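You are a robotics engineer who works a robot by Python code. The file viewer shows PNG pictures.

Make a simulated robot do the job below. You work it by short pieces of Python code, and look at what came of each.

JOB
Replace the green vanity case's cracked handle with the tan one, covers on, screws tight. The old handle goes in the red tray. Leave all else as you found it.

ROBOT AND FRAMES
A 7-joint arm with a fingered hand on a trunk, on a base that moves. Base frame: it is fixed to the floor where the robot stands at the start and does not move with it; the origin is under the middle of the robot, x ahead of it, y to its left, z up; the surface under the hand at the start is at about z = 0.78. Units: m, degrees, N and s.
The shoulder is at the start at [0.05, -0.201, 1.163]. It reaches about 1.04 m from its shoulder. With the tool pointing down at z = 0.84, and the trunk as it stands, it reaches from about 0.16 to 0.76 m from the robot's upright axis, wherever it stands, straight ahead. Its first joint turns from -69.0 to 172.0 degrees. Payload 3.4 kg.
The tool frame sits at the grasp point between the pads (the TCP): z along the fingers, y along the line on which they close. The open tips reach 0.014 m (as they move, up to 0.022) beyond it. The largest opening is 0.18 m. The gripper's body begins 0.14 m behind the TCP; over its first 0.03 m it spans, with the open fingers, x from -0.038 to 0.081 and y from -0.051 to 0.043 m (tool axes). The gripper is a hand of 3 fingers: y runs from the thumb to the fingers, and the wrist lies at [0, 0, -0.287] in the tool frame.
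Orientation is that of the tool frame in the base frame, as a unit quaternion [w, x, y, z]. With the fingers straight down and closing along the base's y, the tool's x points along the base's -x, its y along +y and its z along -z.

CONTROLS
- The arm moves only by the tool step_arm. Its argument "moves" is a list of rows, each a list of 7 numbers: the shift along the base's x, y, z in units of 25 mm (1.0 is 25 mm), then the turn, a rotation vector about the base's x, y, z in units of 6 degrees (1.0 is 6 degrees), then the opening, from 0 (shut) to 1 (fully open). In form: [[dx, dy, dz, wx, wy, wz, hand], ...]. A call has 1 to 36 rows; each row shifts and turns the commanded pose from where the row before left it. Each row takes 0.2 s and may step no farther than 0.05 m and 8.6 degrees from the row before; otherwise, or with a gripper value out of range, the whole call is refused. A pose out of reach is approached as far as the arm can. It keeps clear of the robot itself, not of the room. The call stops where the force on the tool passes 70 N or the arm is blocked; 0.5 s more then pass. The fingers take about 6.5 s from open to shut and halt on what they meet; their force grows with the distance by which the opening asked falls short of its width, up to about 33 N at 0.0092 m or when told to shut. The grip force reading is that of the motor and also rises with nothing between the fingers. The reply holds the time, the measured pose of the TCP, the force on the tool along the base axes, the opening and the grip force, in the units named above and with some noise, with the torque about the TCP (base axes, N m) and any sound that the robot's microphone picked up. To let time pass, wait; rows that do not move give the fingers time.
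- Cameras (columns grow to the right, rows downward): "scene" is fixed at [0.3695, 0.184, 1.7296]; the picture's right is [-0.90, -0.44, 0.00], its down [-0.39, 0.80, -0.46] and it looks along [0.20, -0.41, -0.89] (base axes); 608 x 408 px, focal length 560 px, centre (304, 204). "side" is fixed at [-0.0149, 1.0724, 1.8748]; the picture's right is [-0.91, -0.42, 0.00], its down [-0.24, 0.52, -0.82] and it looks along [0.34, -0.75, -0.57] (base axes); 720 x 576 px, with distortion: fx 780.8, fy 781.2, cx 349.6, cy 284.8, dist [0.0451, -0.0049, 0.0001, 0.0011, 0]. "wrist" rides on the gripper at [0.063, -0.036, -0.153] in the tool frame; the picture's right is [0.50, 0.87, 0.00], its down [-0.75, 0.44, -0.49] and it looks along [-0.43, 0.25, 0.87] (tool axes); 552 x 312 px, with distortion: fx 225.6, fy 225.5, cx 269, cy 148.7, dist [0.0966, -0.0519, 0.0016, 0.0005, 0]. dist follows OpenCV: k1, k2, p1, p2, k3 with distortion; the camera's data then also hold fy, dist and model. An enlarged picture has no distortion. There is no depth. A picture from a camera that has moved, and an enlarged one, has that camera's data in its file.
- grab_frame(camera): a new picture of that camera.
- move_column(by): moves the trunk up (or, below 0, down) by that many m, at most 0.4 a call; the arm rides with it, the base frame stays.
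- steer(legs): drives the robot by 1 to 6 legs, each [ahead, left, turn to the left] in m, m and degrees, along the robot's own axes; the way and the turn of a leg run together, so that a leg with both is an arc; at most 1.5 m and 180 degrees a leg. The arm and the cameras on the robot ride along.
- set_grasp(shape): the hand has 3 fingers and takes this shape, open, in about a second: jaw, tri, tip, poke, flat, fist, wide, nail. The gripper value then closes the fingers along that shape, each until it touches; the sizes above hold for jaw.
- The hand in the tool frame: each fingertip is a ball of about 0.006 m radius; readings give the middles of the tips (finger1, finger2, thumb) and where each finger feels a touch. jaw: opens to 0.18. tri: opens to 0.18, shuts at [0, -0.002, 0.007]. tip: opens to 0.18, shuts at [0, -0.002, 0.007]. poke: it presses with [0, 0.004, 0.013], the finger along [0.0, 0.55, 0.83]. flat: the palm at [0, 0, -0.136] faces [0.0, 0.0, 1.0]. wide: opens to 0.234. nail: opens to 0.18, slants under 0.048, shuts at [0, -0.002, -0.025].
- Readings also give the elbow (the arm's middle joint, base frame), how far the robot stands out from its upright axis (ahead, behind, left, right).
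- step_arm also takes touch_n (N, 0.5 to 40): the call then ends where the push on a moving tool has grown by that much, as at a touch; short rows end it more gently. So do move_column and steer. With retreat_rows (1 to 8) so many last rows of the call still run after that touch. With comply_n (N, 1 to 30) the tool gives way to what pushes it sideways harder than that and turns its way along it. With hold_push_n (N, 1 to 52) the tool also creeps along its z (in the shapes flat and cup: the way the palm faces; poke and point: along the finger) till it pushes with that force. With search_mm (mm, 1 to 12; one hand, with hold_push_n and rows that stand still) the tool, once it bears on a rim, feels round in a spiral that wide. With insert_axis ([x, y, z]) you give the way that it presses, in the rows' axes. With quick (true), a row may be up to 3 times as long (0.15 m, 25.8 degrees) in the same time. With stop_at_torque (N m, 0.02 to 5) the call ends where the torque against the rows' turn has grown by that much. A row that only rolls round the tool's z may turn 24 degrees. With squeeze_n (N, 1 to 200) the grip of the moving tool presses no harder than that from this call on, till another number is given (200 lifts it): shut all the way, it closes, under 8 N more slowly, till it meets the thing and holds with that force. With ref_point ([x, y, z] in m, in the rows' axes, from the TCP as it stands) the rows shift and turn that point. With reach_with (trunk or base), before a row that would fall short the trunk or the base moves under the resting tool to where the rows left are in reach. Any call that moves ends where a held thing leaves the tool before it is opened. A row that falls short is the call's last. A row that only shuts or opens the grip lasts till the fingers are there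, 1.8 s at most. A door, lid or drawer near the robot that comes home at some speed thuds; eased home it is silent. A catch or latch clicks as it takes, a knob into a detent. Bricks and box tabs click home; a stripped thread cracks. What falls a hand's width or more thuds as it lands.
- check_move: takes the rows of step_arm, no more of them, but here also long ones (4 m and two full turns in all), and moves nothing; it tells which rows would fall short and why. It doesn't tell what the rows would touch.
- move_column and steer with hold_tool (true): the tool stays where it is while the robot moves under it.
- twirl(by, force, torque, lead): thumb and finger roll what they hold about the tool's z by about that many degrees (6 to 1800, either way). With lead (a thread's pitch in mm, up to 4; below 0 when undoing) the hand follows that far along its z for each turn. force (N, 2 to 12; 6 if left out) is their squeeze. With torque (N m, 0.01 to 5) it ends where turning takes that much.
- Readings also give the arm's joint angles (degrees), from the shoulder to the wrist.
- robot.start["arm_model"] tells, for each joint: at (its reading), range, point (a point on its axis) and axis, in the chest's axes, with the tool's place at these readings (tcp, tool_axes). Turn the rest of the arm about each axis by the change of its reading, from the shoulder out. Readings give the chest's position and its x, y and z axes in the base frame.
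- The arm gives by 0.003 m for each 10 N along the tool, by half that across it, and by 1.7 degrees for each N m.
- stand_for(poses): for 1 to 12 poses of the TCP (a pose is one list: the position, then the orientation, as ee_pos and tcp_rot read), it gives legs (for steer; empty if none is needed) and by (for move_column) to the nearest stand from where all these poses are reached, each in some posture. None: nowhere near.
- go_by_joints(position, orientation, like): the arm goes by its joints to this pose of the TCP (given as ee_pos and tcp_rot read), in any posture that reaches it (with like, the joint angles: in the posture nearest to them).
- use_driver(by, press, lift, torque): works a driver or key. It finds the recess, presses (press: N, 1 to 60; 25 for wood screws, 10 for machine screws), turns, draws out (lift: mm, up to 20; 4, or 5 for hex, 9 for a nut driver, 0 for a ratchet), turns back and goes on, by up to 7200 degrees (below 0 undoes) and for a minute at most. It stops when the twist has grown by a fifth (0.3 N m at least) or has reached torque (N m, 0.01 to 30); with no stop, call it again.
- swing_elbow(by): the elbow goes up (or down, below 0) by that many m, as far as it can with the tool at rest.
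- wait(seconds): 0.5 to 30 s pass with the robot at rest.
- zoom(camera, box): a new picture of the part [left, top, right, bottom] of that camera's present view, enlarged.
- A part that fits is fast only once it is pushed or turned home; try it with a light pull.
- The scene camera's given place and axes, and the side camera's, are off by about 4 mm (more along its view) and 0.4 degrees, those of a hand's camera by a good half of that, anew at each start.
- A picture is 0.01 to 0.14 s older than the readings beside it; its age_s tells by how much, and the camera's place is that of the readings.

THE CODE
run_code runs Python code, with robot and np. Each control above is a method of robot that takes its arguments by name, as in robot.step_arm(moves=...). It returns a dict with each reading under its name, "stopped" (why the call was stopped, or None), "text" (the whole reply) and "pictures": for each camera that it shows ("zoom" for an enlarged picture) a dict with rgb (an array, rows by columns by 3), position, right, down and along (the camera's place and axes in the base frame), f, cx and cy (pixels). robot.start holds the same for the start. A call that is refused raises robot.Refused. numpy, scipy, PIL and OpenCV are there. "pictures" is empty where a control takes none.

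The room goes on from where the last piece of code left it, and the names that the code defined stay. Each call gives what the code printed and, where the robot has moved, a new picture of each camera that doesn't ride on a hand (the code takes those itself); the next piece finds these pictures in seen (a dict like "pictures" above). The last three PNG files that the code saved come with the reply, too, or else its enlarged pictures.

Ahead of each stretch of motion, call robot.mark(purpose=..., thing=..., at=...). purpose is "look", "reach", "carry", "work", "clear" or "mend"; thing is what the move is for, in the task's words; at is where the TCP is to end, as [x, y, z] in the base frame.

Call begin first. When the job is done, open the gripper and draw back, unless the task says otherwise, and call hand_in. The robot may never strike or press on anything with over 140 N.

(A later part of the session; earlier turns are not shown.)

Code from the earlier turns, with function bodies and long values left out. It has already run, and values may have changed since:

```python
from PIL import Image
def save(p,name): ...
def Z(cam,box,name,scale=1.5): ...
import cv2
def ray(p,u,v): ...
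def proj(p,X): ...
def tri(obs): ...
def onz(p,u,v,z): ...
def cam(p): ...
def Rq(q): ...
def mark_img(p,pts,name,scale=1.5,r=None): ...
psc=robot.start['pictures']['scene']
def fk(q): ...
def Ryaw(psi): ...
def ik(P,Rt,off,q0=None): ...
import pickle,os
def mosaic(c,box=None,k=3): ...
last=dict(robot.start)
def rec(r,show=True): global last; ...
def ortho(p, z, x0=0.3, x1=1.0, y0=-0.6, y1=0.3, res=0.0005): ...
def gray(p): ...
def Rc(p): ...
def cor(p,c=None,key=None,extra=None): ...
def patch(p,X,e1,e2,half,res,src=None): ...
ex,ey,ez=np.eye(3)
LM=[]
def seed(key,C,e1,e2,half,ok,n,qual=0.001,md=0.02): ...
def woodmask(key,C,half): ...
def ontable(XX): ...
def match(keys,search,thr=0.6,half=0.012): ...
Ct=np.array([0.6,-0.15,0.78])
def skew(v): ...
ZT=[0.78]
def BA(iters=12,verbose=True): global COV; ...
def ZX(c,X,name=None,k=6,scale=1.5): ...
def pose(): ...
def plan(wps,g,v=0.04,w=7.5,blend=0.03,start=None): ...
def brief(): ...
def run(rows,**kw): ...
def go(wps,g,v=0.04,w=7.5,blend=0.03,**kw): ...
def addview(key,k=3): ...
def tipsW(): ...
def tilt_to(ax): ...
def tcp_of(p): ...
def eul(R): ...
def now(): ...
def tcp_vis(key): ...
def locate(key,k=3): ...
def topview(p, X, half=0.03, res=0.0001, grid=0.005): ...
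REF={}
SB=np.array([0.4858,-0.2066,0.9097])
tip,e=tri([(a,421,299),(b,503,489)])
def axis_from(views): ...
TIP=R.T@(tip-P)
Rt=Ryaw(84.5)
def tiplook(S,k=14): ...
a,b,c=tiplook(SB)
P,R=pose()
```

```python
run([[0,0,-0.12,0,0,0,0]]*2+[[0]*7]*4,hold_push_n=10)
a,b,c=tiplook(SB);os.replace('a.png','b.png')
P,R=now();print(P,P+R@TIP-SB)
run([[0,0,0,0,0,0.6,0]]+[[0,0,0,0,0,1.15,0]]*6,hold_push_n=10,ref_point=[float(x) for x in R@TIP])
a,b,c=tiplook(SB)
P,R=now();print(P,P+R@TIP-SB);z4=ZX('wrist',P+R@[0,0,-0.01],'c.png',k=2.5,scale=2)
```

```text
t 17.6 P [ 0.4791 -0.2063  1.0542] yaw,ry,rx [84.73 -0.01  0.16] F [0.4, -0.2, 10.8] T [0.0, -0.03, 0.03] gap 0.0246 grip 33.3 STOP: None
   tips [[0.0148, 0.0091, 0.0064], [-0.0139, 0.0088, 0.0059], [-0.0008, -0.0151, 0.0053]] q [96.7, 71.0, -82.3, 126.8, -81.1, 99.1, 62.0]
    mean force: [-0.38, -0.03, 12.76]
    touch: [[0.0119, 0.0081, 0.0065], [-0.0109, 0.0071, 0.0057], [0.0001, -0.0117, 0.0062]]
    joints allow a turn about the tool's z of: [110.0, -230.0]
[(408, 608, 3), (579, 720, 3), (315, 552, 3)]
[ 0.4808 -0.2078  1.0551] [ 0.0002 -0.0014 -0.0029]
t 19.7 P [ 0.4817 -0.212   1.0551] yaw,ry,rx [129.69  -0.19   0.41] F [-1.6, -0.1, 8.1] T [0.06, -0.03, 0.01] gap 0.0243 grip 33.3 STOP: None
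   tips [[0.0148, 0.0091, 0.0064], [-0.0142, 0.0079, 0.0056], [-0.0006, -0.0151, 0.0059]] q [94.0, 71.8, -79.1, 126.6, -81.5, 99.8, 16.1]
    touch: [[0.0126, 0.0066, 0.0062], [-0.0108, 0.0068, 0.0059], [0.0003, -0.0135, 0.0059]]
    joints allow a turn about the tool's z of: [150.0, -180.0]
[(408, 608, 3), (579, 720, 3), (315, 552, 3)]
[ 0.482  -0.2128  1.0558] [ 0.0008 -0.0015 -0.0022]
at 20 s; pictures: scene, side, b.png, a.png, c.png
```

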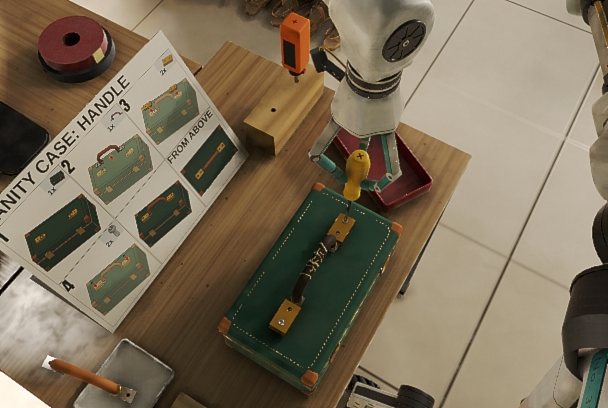

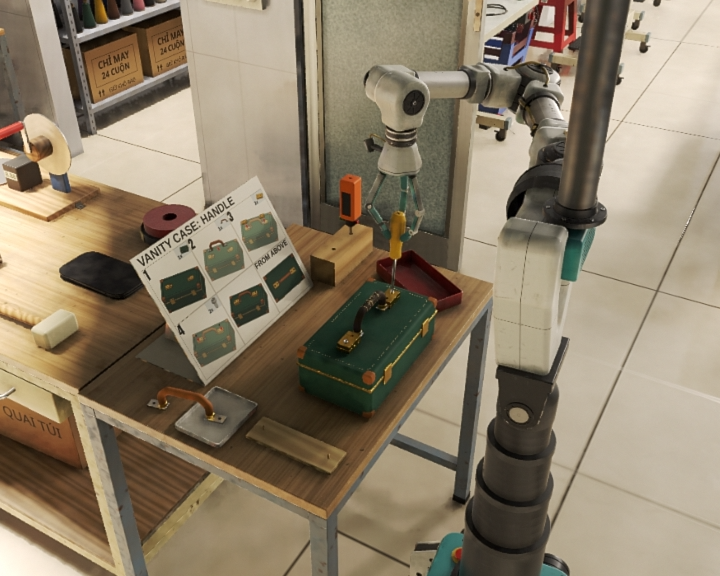

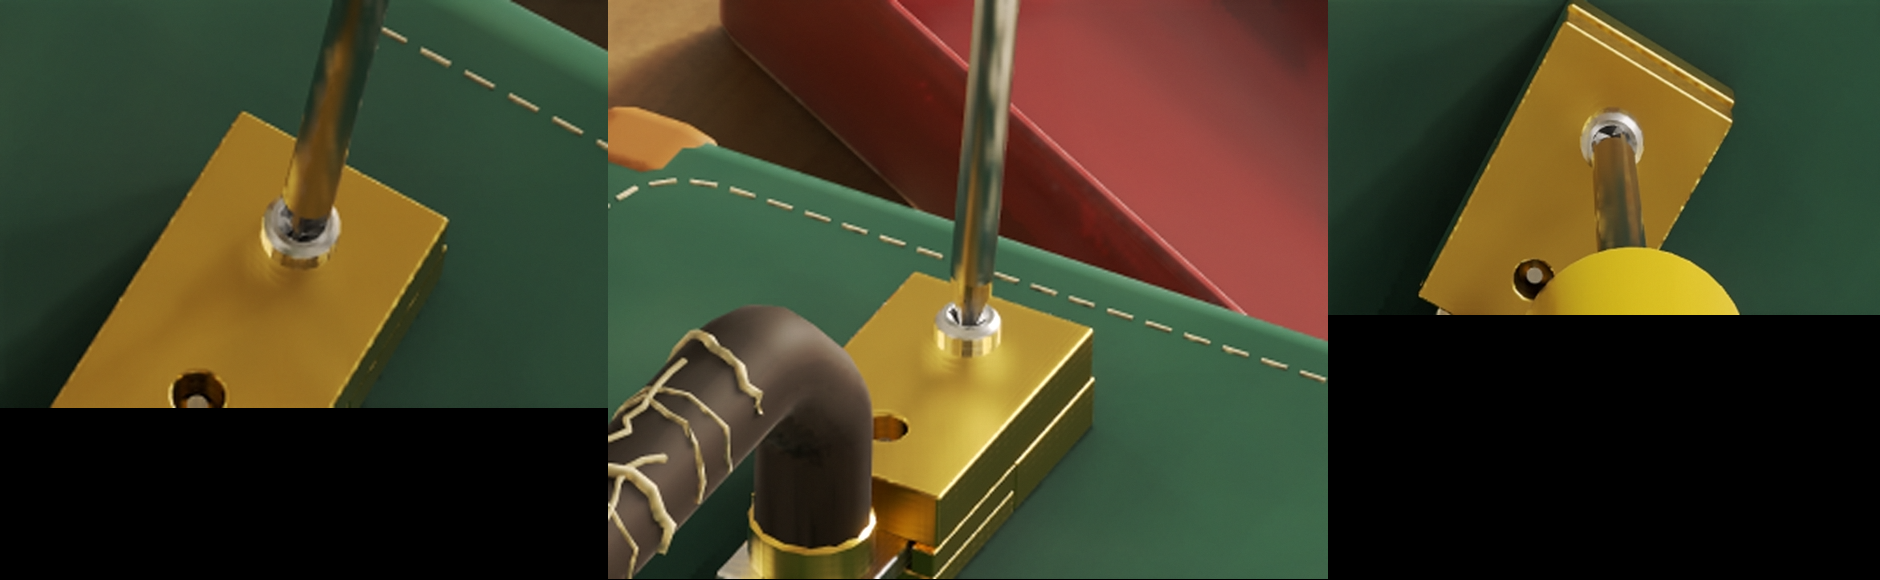

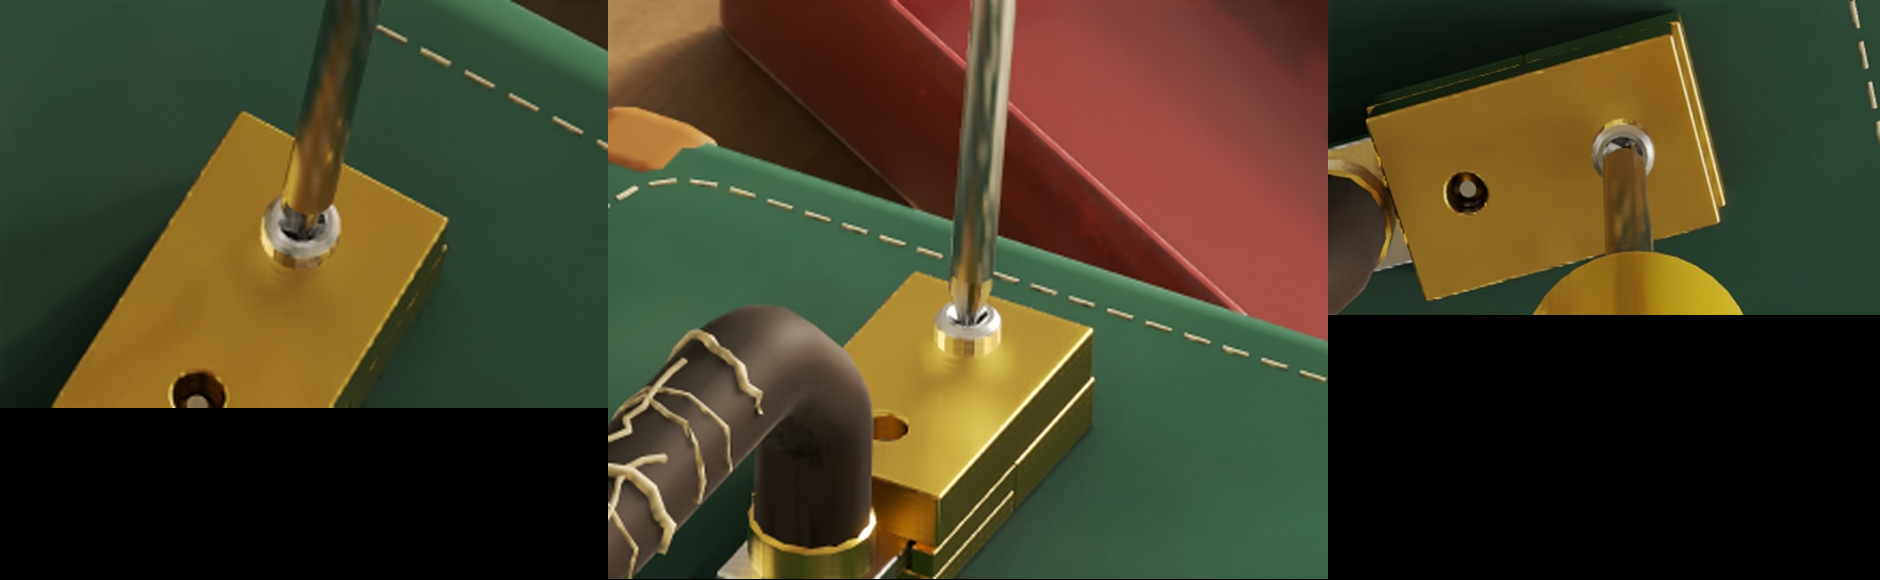

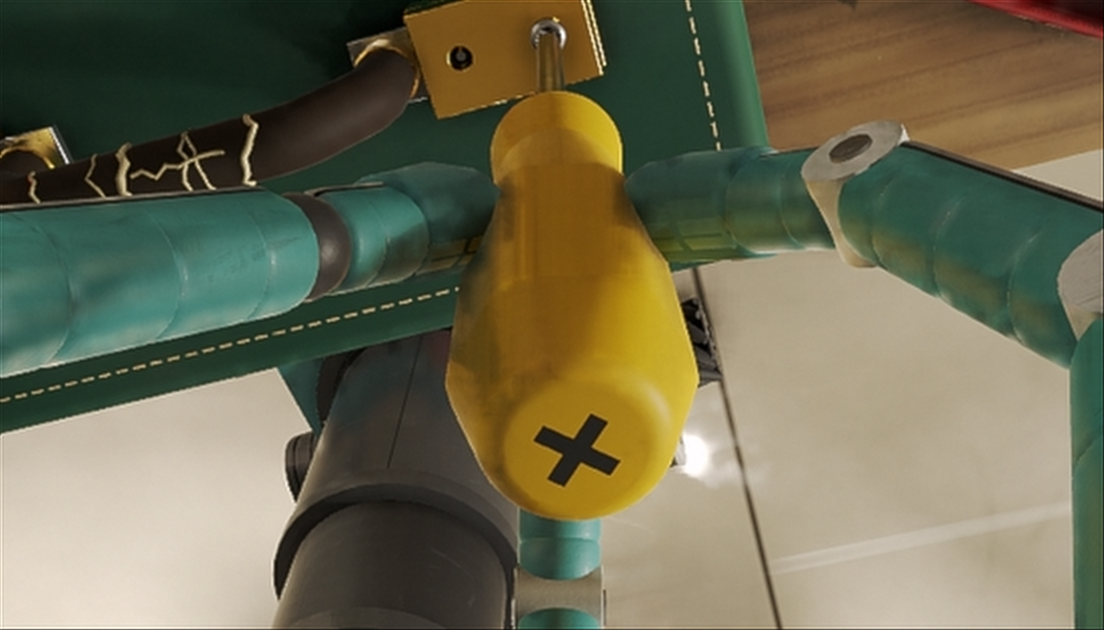

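```python
def headview(S,name='b.png',prev=[]):
    z=ZX('side',S+[0,0,0.002],k=40,scale=1);im=z['rgb'][:,160:560].copy()
    for d in range(-4,10,1):
        u,v=proj(cor(z),S+[0,0,d*0.001]);cv2.line(im,(60 if d%5 else 40,int(round(v))),(80,int(round(v))),(255,0,255),1)
    prev.append(im);Image.fromarray(np.hstack(prev[-4:])).save(name);return z
headview(SB)
def turnrows(deg,step,dz=0,g=0,ramp=2.0):
    n=1
    while True:
        pr=np.minimum(1,np.minimum(np.arange(n)+1,n-np.arange(n))/ramp)
        if pr.sum()*step>=abs(deg): break
        n+=1
    pr=pr/pr.sum();return [[0,0,float(dz*x/0.025),0,0,float(deg*x/6),g] for x in pr]
P,R=now()
run(turnrows(150,8.4),hold_push_n=8,ref_point=[float(x) for x in R@TIP])
headview(SB);P,R=now();print(P,eul(R),P+R@TIP-SB);z4=ZX('wrist',P+R@[0,0,-0.01],'c.png',k=2.5,scale=2)
```

```text
t 24.2 P [ 0.4941 -0.2039  1.0554] yaw,ry,rx [-80.43   0.32  -0.03] F [-0.2, -0.3, 7.6] T [-0.06, 0.09, 0.01] gap 0.025 grip 33.2 STOP: None
   tips [[0.0147, 0.0077, 0.0059], [-0.0142, 0.0079, 0.0056], [0.0004, -0.0164, 0.0059]] q [85.9, 68.2, -70.1, 124.4, -83.2, 103.7, -132.7]
    touch: [[0.0125, 0.0064, 0.0056], [-0.0112, 0.0064, 0.0052], [0.0, -0.0125, 0.0056]]
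    joints allow a turn about the tool's z of: [300.0, -30.0]
[ 0.4926 -0.2052  1.0545] [-80.48   0.31   0.05] [ 0.0009  0.0005 -0.0035]
at 24 s; pictures: scene, side, b.png, c.png
```

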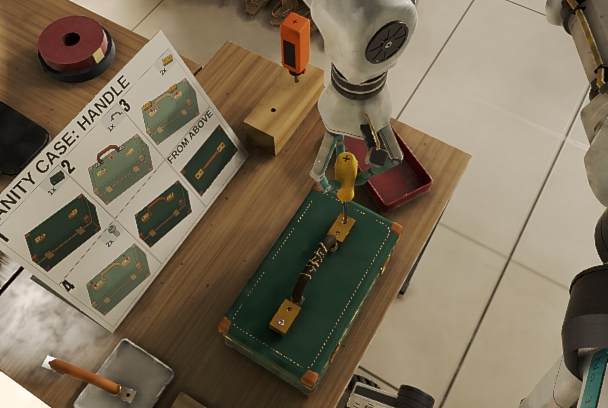

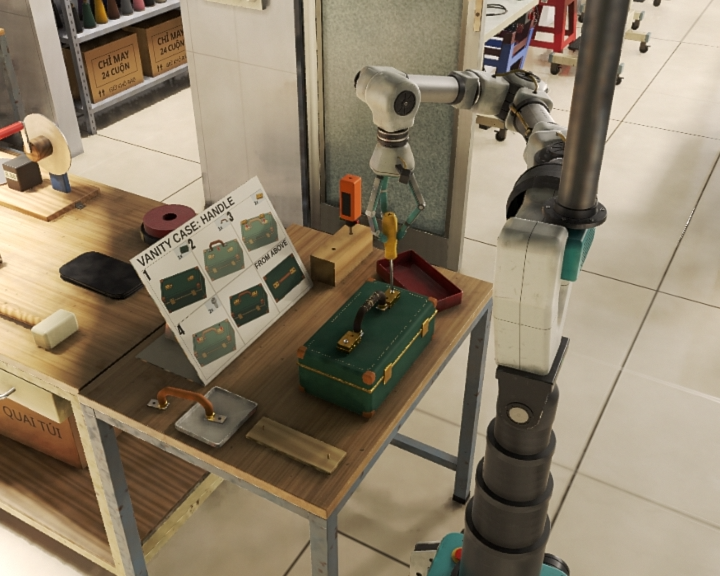

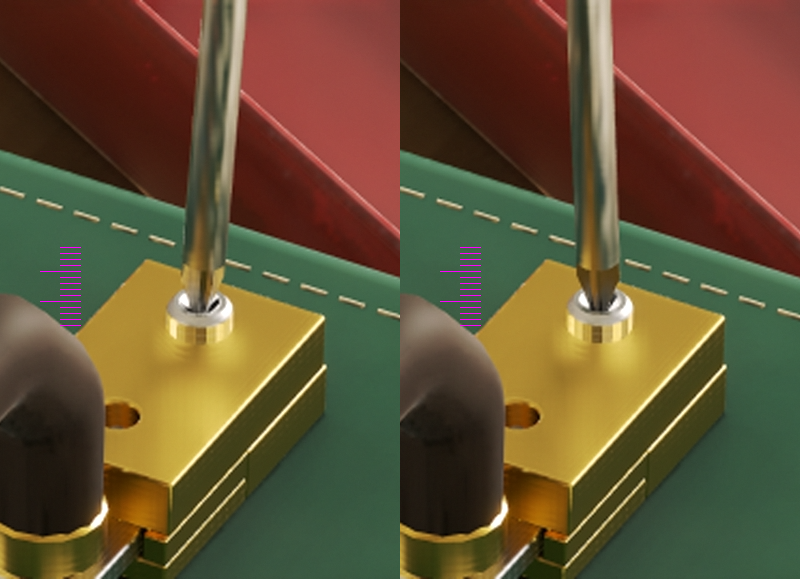

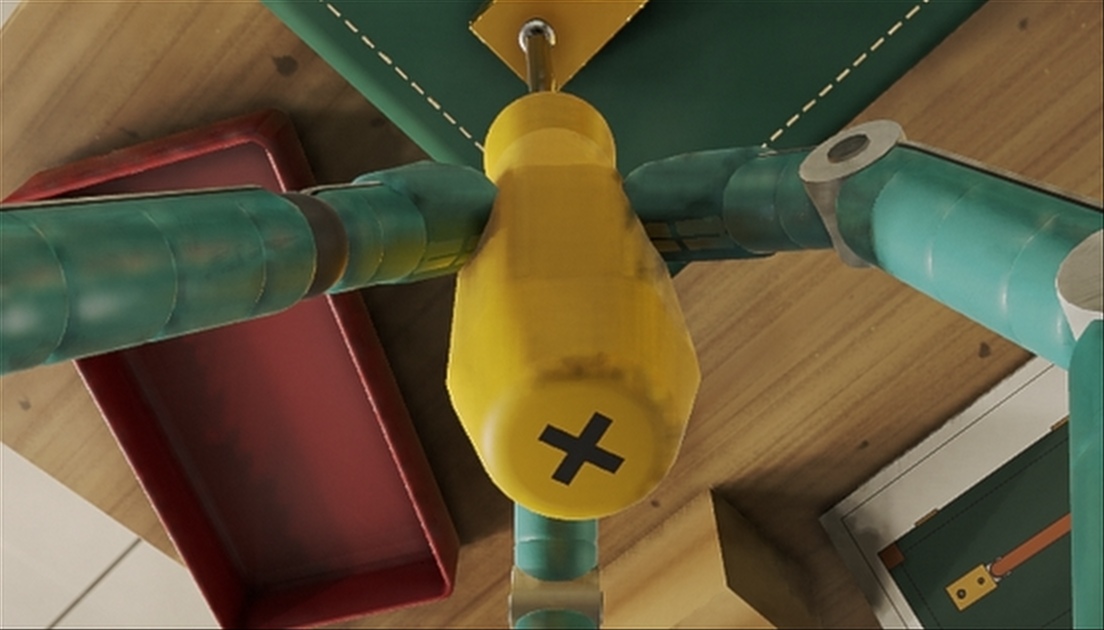

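```python
def seedview(k,n=30):
    wm=woodmask(k,Ct,0.42);seed(k,np.array([0.6,-0.15,ZT[0]]),ex,ey,0.42,lambda XX:ontable(XX)&wm,n,0.03)
P,R=locate('w7');print('screw in tool',R.T@(SB-[0,0,0.002]-P))
Rt=Ryaw(279.5)
run(plan([([SB[0],SB[1],P[2]],Rt)],0,v=0.003,start=(P,R))+[[0]*7]*3,hold_push_n=8)
P,R=locate('w8');print('screw in tool',R.T@(SB-[0,0,0.002]-P))
headview(SB);z4=ZX('wrist',P+R@[0,0,-0.01],'c.png',k=2.5,scale=2)
```

```text
w7 n 80 med px 0.05 vis [ 0.4922 -0.2034  1.0553] [-80.48   0.35   0.04] corr [ 2.1 -2.3 -3.8  0.3 -0.4 -0.3]
screw in tool [-0.0023 -0.006   0.1477]
t 26.5 P [ 0.4865 -0.2082  1.0561] yaw,ry,rx [-80.51  -0.5   -0.12] F [0.2, 0.0, 8.5] T [-0.01, 0.04, -0.01] gap 0.0247 grip 32.4 STOP: None
   tips [[0.0147, 0.0077, 0.0059], [-0.014, 0.0068, 0.0061], [0.0004, -0.0164, 0.0059]] q [85.9, 69.5, -69.7, 126.2, -83.2, 103.4, -132.3]
    mean force: [0.01, 0.18, 7.93]
    touch: [[0.0126, 0.0065, 0.0061], [-0.0121, 0.0057, 0.0057], [0.0002, -0.0137, 0.0067]]
    joints allow a turn about the tool's z of: [300.0, -30.0]
w8 n 81 med px 0.05 vis [ 0.4848 -0.2064  1.0556] [-80.46  -0.37  -0.12] corr [ 0.3 -3.2 -5.5 -0.1 -1.8  1.7]
screw in tool [0.0001 0.     0.1479]
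at 26 s; pictures: scene, side, b.png, c.png
```

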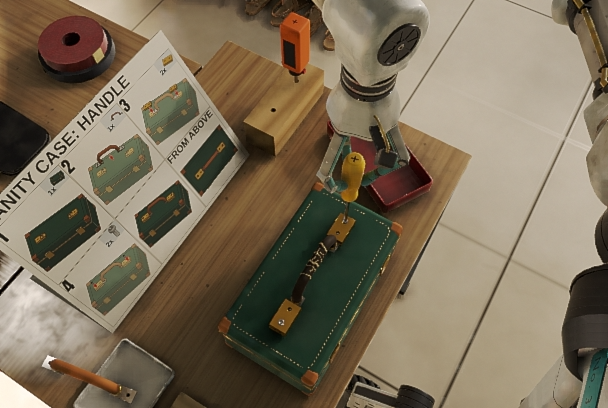

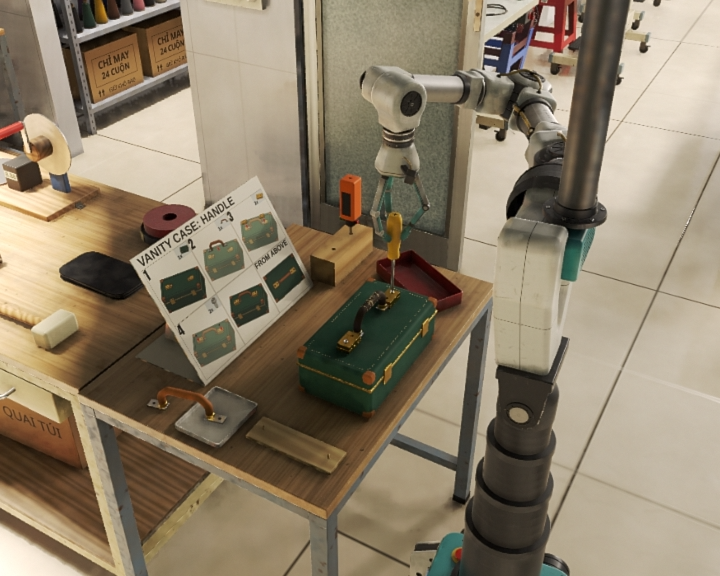

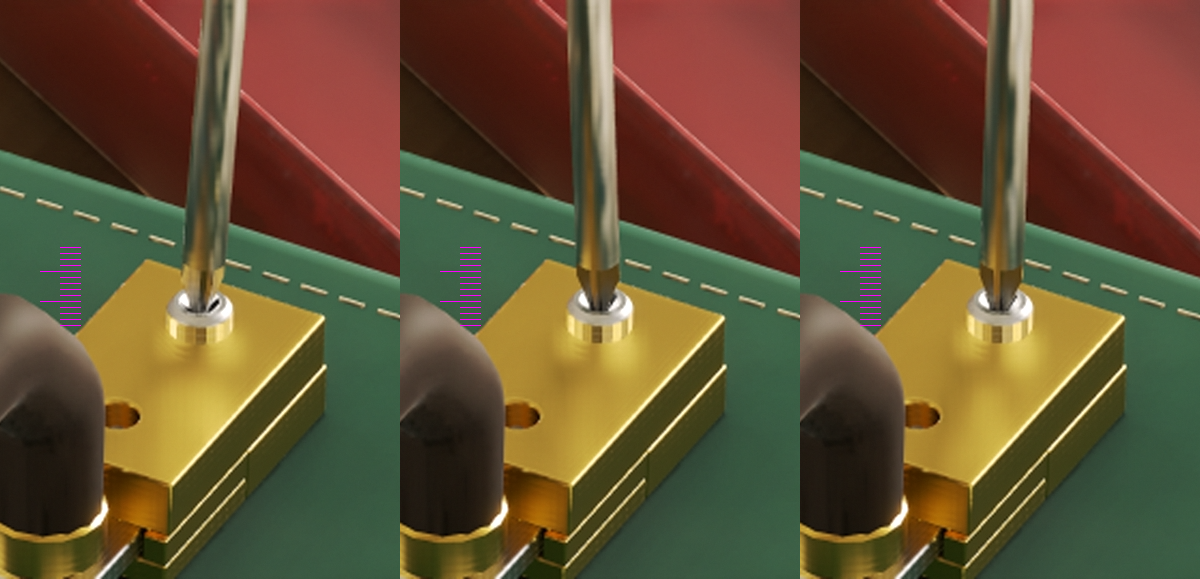

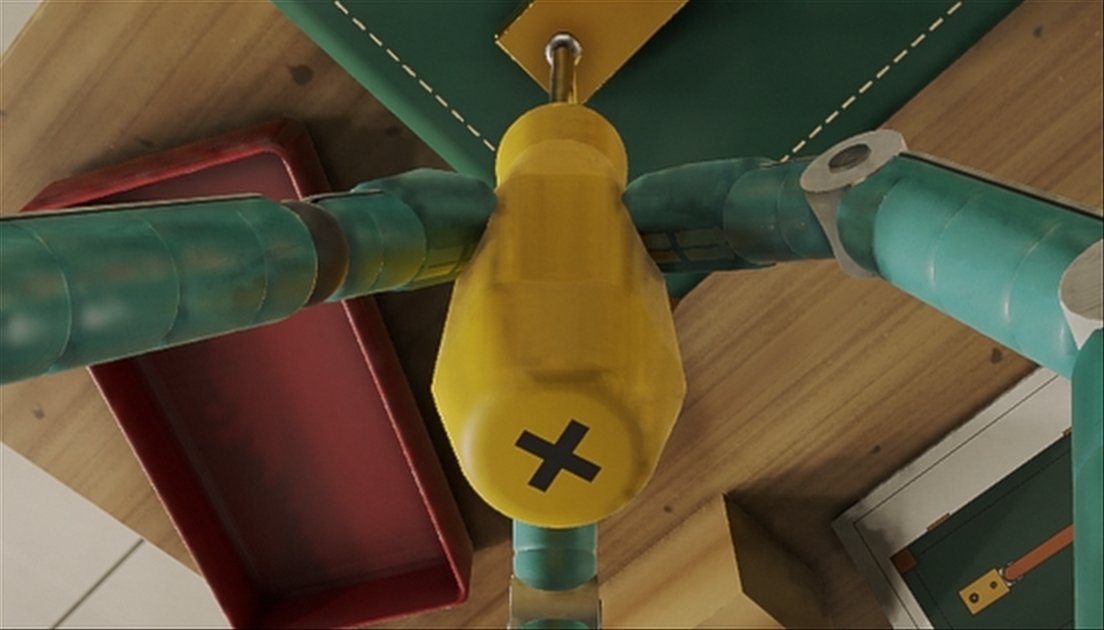

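```python
rows=[[0,0,0.14,0,0,0,0],[0,0,0.14,0,0,0,0]]+turnrows(-273,23.5)
print(robot.check_move(moves=rows)['text'])
run(rows)
a,b,c=tiplook(SB);P,R=now();print(P,eul(R));z4=ZX('wrist',P+R@[0,0,-0.01],'c.png',k=2.5,scale=2)
```

```text
every row is in reach
fingertips at the last pose, as now bent (base frame): [[0.471, -0.202, 1.053], [0.5, -0.199, 1.053], [0.488, -0.224, 1.053]]
t 30.2 P [ 0.4873 -0.2087  1.0596] yaw,ry,rx [6.77 0.03 0.46] F [0.9, -0.4, -0.4] T [-0.03, 0.02, -0.02] gap 0.0247 grip 33.4 STOP: None
   tips [[0.0145, 0.0082, 0.0062], [-0.014, 0.0068, 0.0061], [0.0002, -0.0165, 0.0062]] q [91.4, 70.2, -75.7, 125.7, -81.6, 101.3, 139.7]
    touch: [[0.0115, 0.0057, 0.0064], [-0.0123, 0.0054, 0.0062], [-0.0004, -0.0138, 0.006]]
    joints allow a turn about the tool's z of: [30.0, -310.0]
[(408, 608, 3), (579, 720, 3), (315, 552, 3)]
[ 0.4872 -0.208   1.0596] [6.76 0.04 0.41]
at 30 s; pictures: scene, side, a.png, c.png
```

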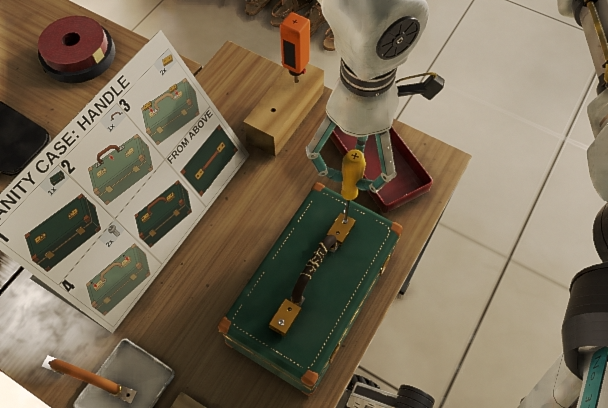

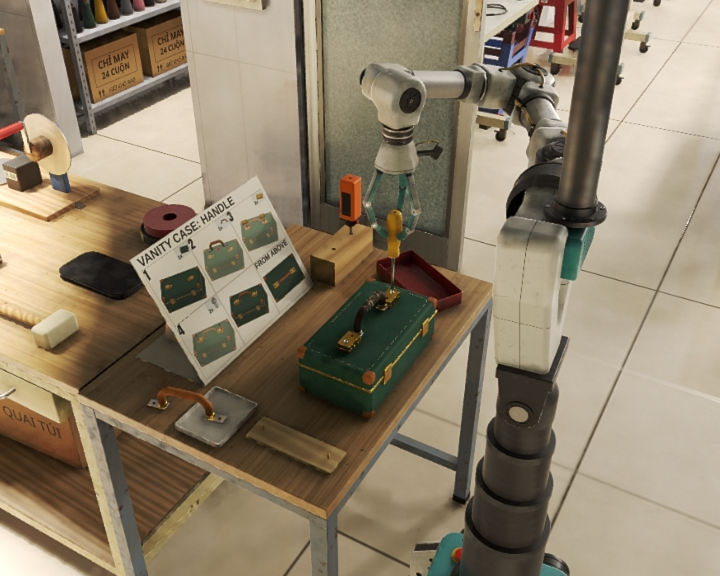

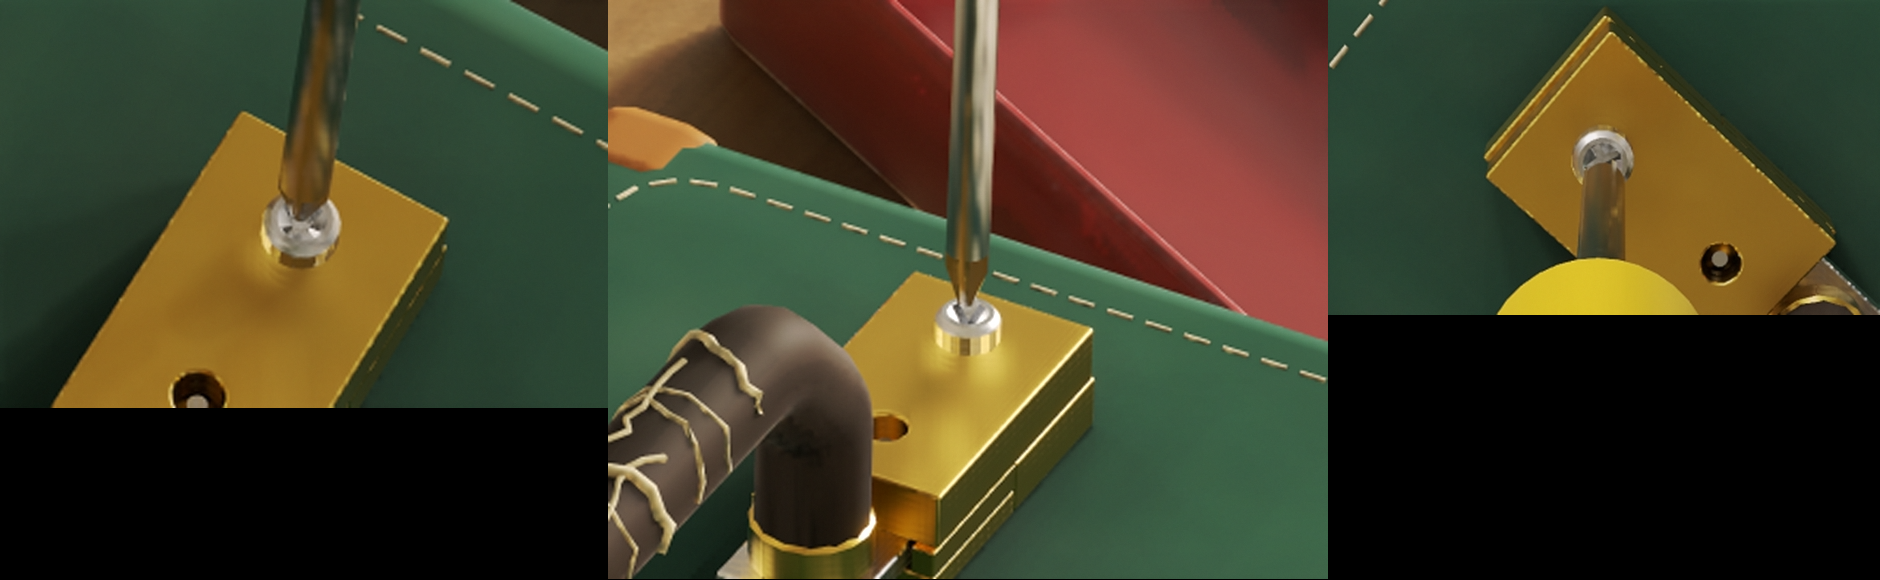

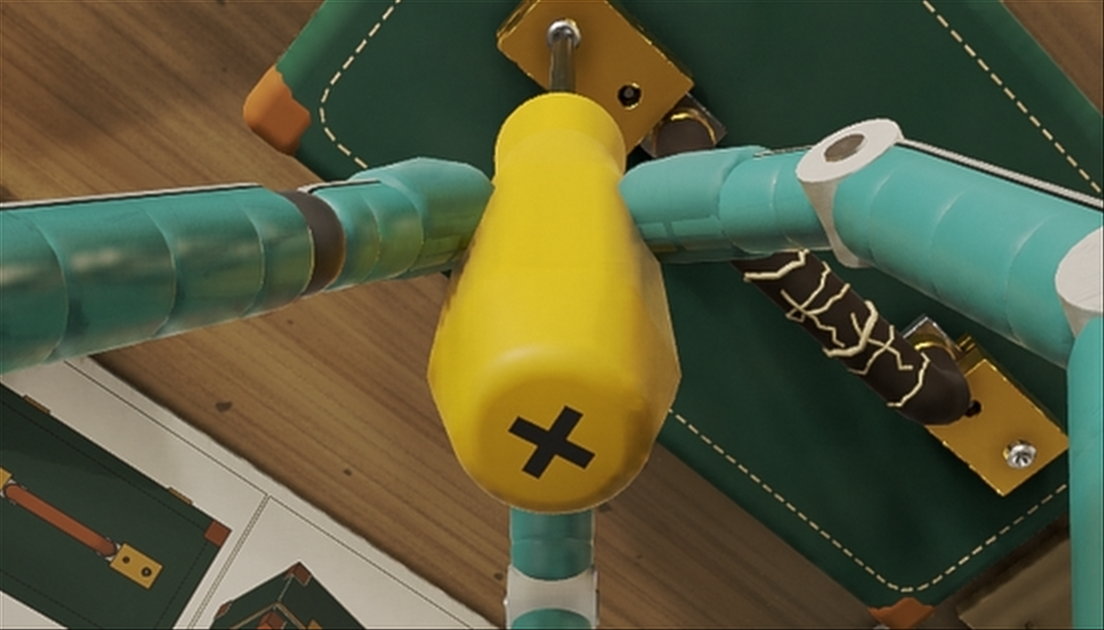

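```python
zw=ZX('wrist',SB,k=20,scale=1);zs=ZX('side',SB,k=20,scale=1);zc=ZX('scene',SB,k=20,scale=1)
Image.fromarray(np.vstack([np.hstack([topview(cor(z),SB,0.01,0.00004,0.002) for z in (zw,zc)]),np.hstack([topview(cor(z),SB,0.01,0.00004,0.002) for z in (REF['B','side'],zs)])])).save('a.png')
```

```text
at 30 s; pictures: a.png
```

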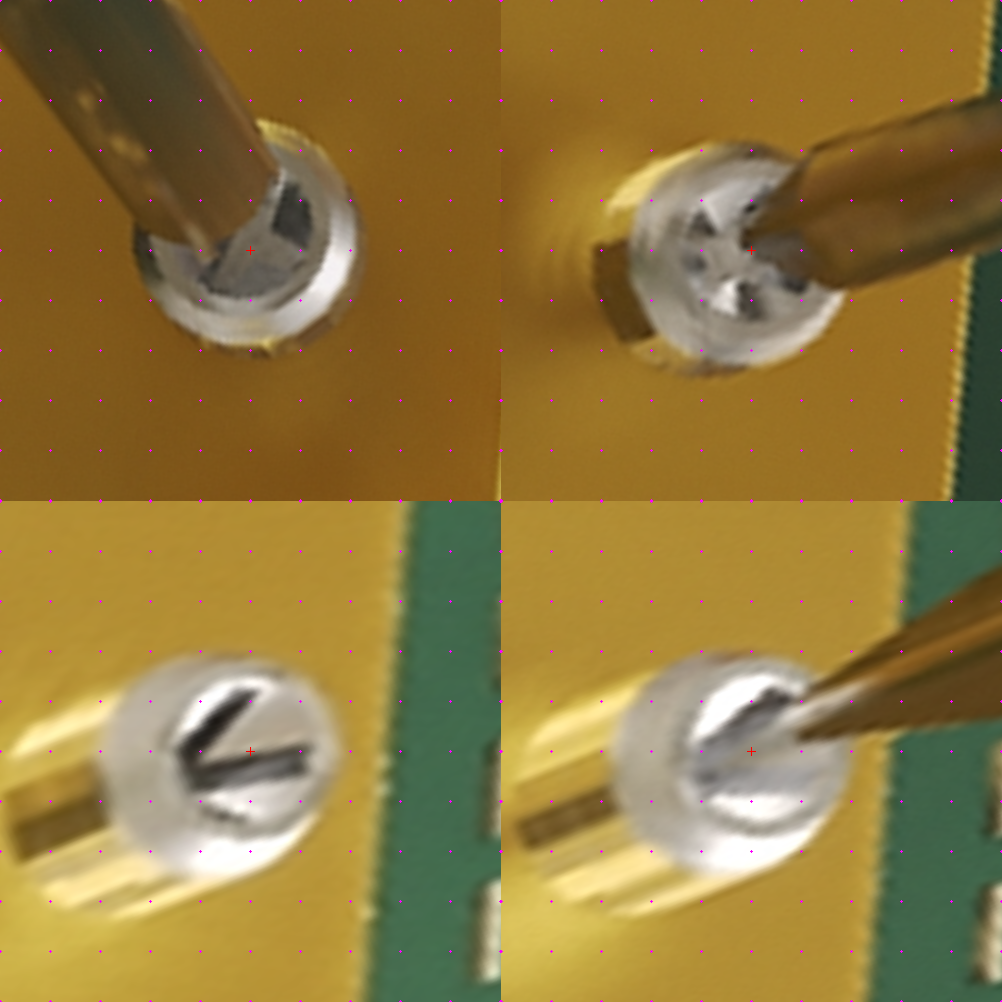

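```python
def rise(n_,S,show=None):
    z=cor(ZX('side',S+[0,0,0.003],k=12,scale=1));r0=cor(REF[n_,'side'])
    d=S-z['position'];e1=np.cross(d,ez);e1/=np.linalg.norm(e1);res=0.0001
    t=patch(r0,S,e1,-ez,0.02,res,src=r0['rgb']);g=patch(z,S,e1,-ez,0.02,res,src=z['rgb'])
    f=lambda im: im[...,2].astype(np.float32)/(im[...,0].astype(np.float32)+20)
    T=f(t)[200:250,145:256];c=cv2.matchTemplate(f(g)[60:260,125:276],T,cv2.TM_CCOEFF_NORMED);_,mx,_,(j,i)=cv2.minMaxLoc(c)
    if show is not None: show.append(g)
    return (140-i)*res,(j-20)*res,round(mx,2)
def stroke(deg,down,up,dz):
    return [[0,0,-down/2/0.025,0,0,0,0]]*2+turnrows(deg,23.8,dz)+[[0,0,up/2/0.025,0,0,0,0]]*2+turnrows(-deg,23.8)
sh_=[];h=rise('B',SB,sh_);print(h)
down=0.0065
for i in range(3):
    r=run(stroke(285,down,0.008,0.0006));h2=rise('B',SB,sh_);print(h2)
    down=0.008+0.0006-(h2[0]-h[0]);h=h2
    if r['stopped']: break
Image.fromarray(np.hstack(sh_)).save('b.png');a,b,c=tiplook(SB)
```

```text
(0.0004, 0.0001, 0.95)
t 36.9 P [ 0.4868 -0.2064  1.0625] yaw,ry,rx [ 6.88 -0.22  0.24] F [-1.1, -0.1, -0.9] T [0.02, 0.03, 0.01] gap 0.0248 grip 33.3 STOP: None
   tips [[0.0148, 0.0089, 0.0063], [-0.014, 0.0068, 0.0061], [0.0002, -0.0165, 0.0062]] q [92.3, 70.0, -76.3, 125.8, -81.4, 101.5, 139.9]
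    touch: [[0.0122, 0.0059, 0.0066], [-0.0115, 0.005, 0.0052], [-0.0001, -0.0137, 0.0062]]
    joints allow a turn about the tool's z of: [30.0, -310.0]
(0.0004, 0.0001, 0.96)
t 43.6 P [ 0.4866 -0.2082  1.0609] yaw,ry,rx [7.11 0.02 0.34] F [0.4, 0.0, -0.6] T [-0.02, 0.0, -0.01] gap 0.0251 grip 32.8 STOP: None
   tips [[0.0148, 0.0089, 0.0063], [-0.0139, 0.0079, 0.0065], [0.0002, -0.016, 0.0057]] q [93.1, 70.4, -77.5, 125.9, -81.3, 100.9, 139.6]
    touch: [[0.0119, 0.0072, 0.0061], [-0.0109, 0.0057, 0.0061], [-0.0004, -0.0122, 0.0059]]
    joints allow a turn about the tool's z of: [30.0, -310.0]
(0.001, 0.0001, 0.97)
t 50.3 P [ 0.486  -0.208   1.0602] yaw,ry,rx [ 6.88 -0.2   0.47] F [0.2, -0.1, -1.5] T [-0.01, 0.01, 0.01] gap 0.0251 grip 33.2 STOP: None
   tips [[0.0148, 0.0089, 0.0063], [-0.0139, 0.0079, 0.0065], [0.0002, -0.016, 0.0057]] q [94.9, 70.6, -79.3, 125.9, -81.0, 100.3, 139.4]
    touch: [[0.0117, 0.0076, 0.006], [-0.0124, 0.0058, 0.0058], [0.0, -0.0127, 0.0063]]
    joints allow a turn about the tool's z of: [30.0, -310.0]
(0.0017000000000000001, 0.0001, 0.97)
[(408, 608, 3), (579, 720, 3), (315, 552, 3)]
at 50 s; pictures: scene, side, b.png, a.png
```

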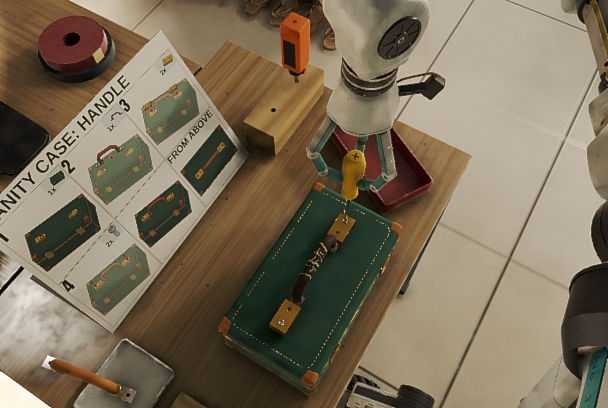

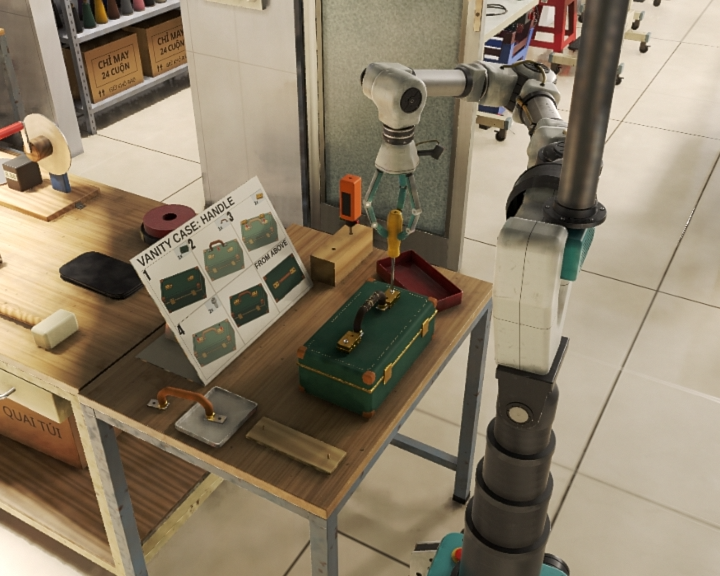

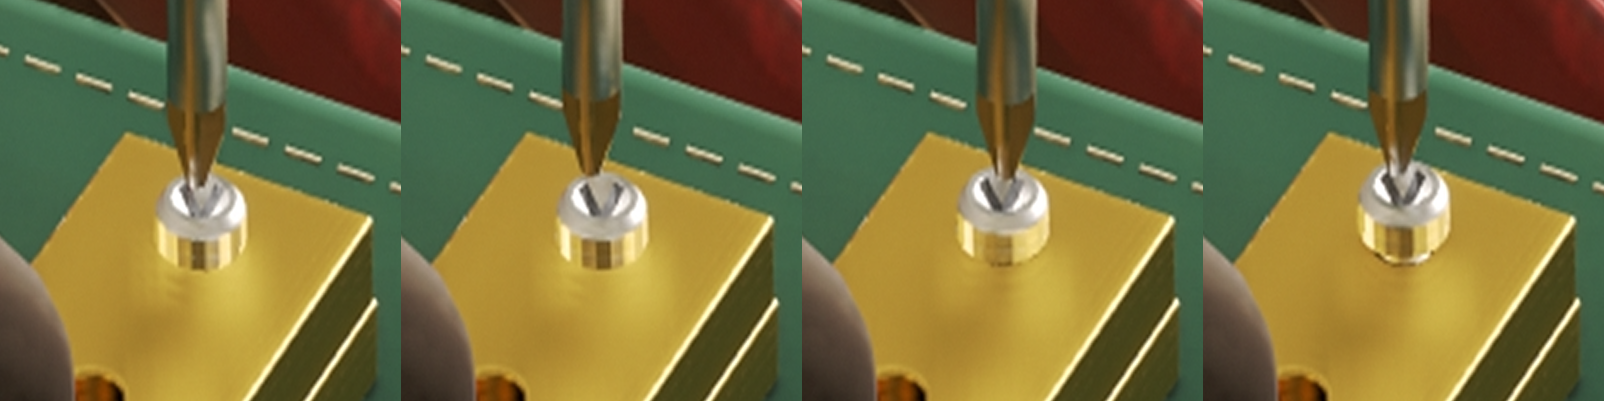

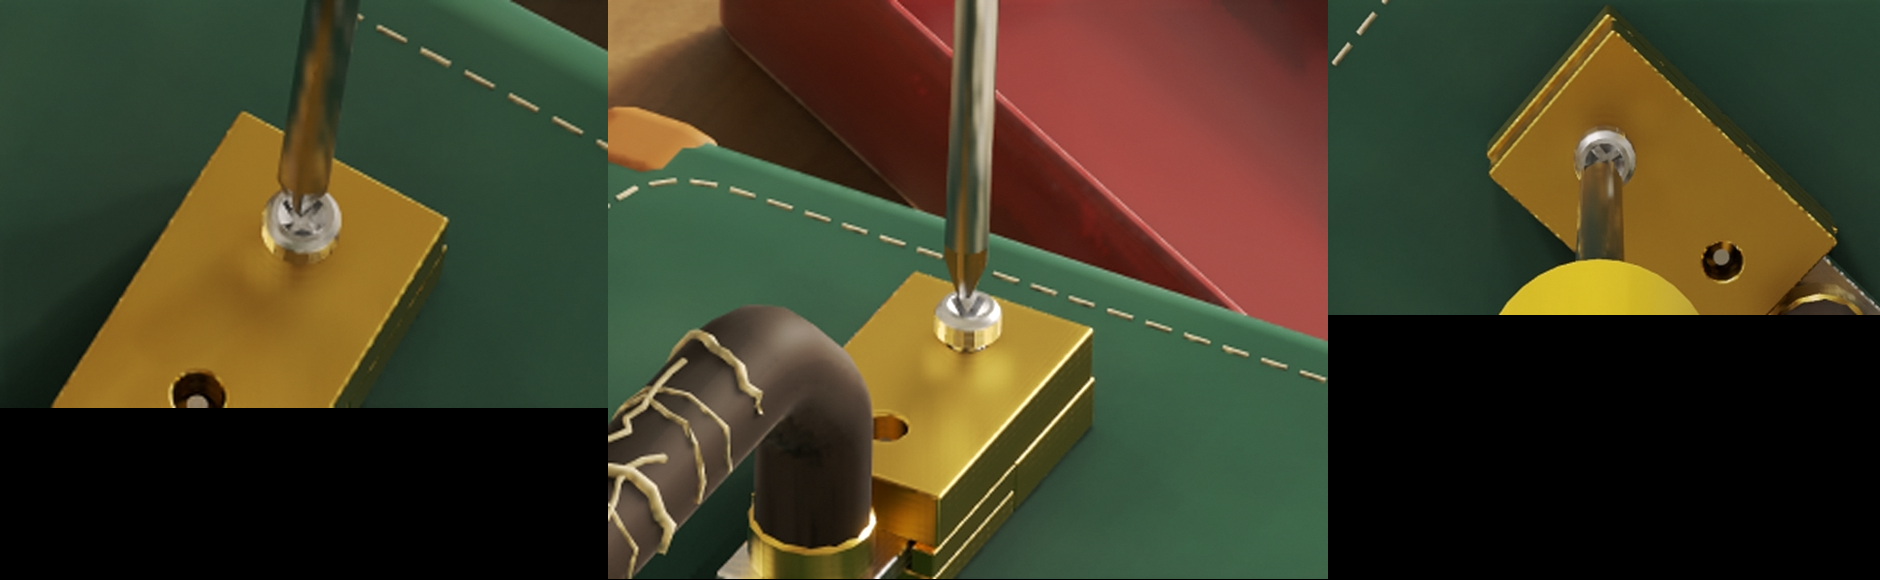

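```python
def q(rows,**kw):
    r=rec(robot.step_arm(moves=rows,**kw),False);P,R=now()
    ex_=[l for l in last['text'].split('\n') if l.split(':')[0] not in ('time_s','ee_pos','tcp_rot','contact_force','torque','finger_gap','gripper_force','shape','fingertips','joint angles','elbow','trunk travel left (down, up)','robot x, y, heading','stands out','chest position','chest axes','touch',"joints allow a turn about the tool's z of")]
    print(last['time_s'],P,eul(R),'F',last['contact_force'],'T',last['torque'],'gap',last['finger_gap'],ex_);return r
def dn(d,n=2,g=0): return [[0,0,-d/n/0.025,0,0,0,g]]*n
sh_=[]
for i in range(4):
    r=q(dn(0.004)+turnrows(285,23.8),hold_push_n=6);h2=rise('B',SB,sh_);print('   rise',h2)
    if r['stopped'] or h2[0]-h[0]<0.0003: h=h2;break
    h=h2
    r=q(dn(-0.0075)+turnrows(-285,23.8))
Image.fromarray(np.hstack(sh_)).save('b.png');a,b,c=tiplook(SB)
```

```text
54.4 [ 0.4859 -0.2083  1.0566] [-68.29   0.05   0.26] F [-0.6, -0.6, 5.0] T [0.03, -0.01, -0.02] gap 0.0251 []
   rise (0.0019, 0.0001, 0.94)
[(408, 608, 3), (579, 720, 3), (315, 552, 3)]
at 54 s; pictures: scene, side, b.png, a.png
```

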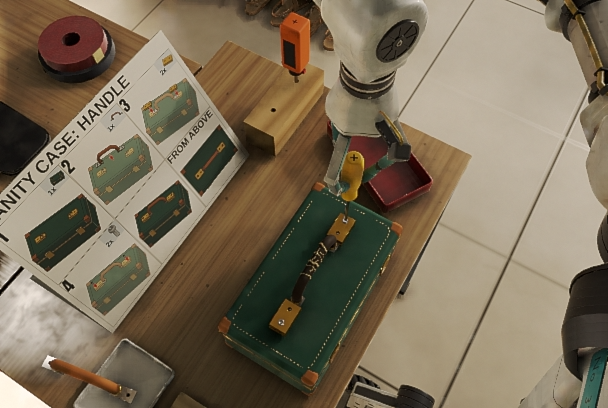

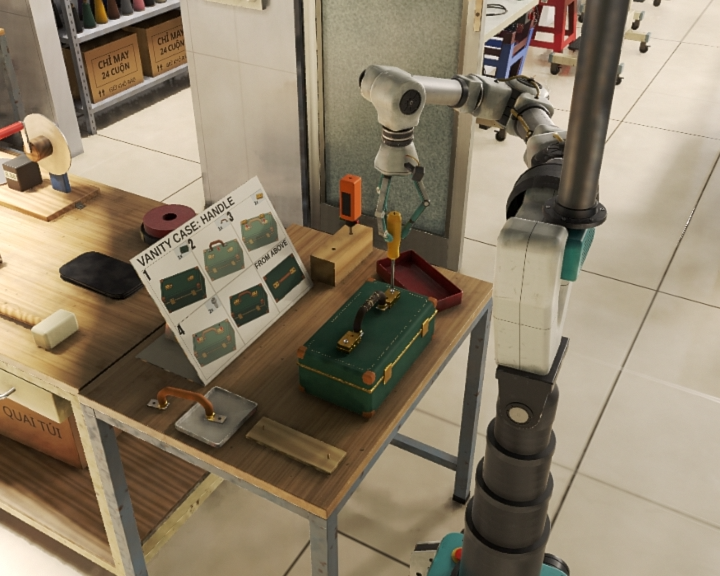

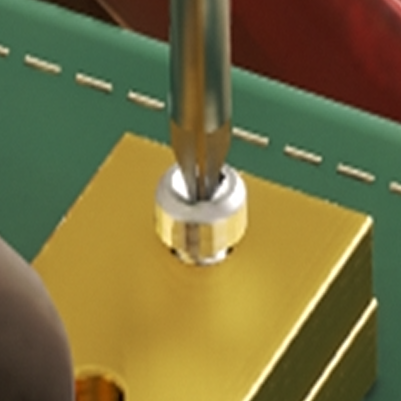

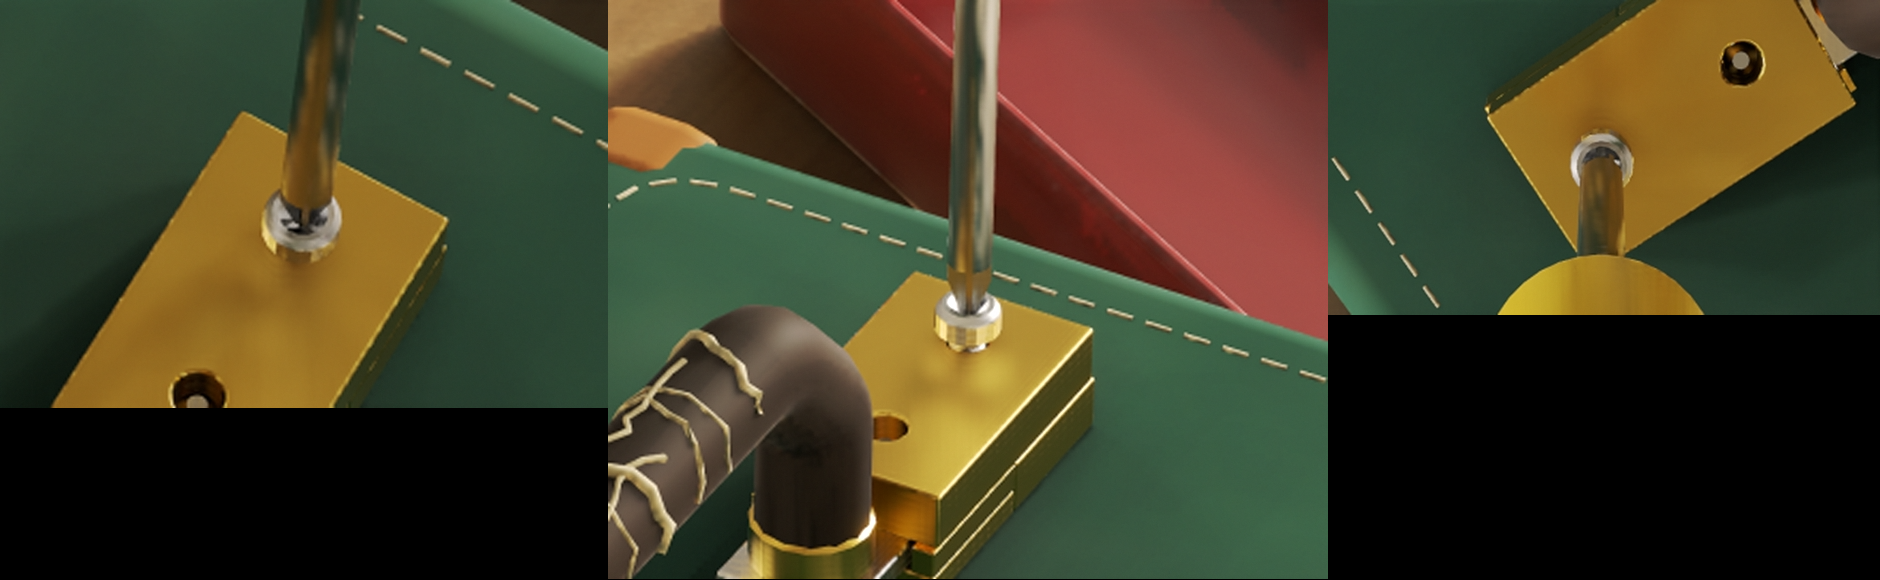

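```python
XS=np.array([L['X'] for L in LM if L['e2'][2]!=0 and len(L['obs'])>3]);c0=XS.mean(0);nS=np.linalg.svd(XS-c0)[2][-1];s1=np.cross(ez,nS);s1/=np.linalg.norm(s1);s1*=-np.sign(s1[1]);s2=np.cross(nS,s1);s2*=-np.sign(s2[2])
def sheetpt(u,v):
    o,d=ray(cor(psc,'scene'),u,v);return o+d*((c0-o)@nS)/(d@nS)
ims=[]
for uv,hf in (((113,231),0.02),((117,271),0.06),((168,64),0.02)):
    X=sheetpt(*uv);z=cor(ZX('scene',X,k=12 if hf<0.03 else 5,scale=1));ims.append(patch(z,X,s1,s2,hf,hf/300,src=z['rgb']))
Image.fromarray(np.hstack(ims)).save('a.png')
```

```text
at 54 s; pictures: a.png
```

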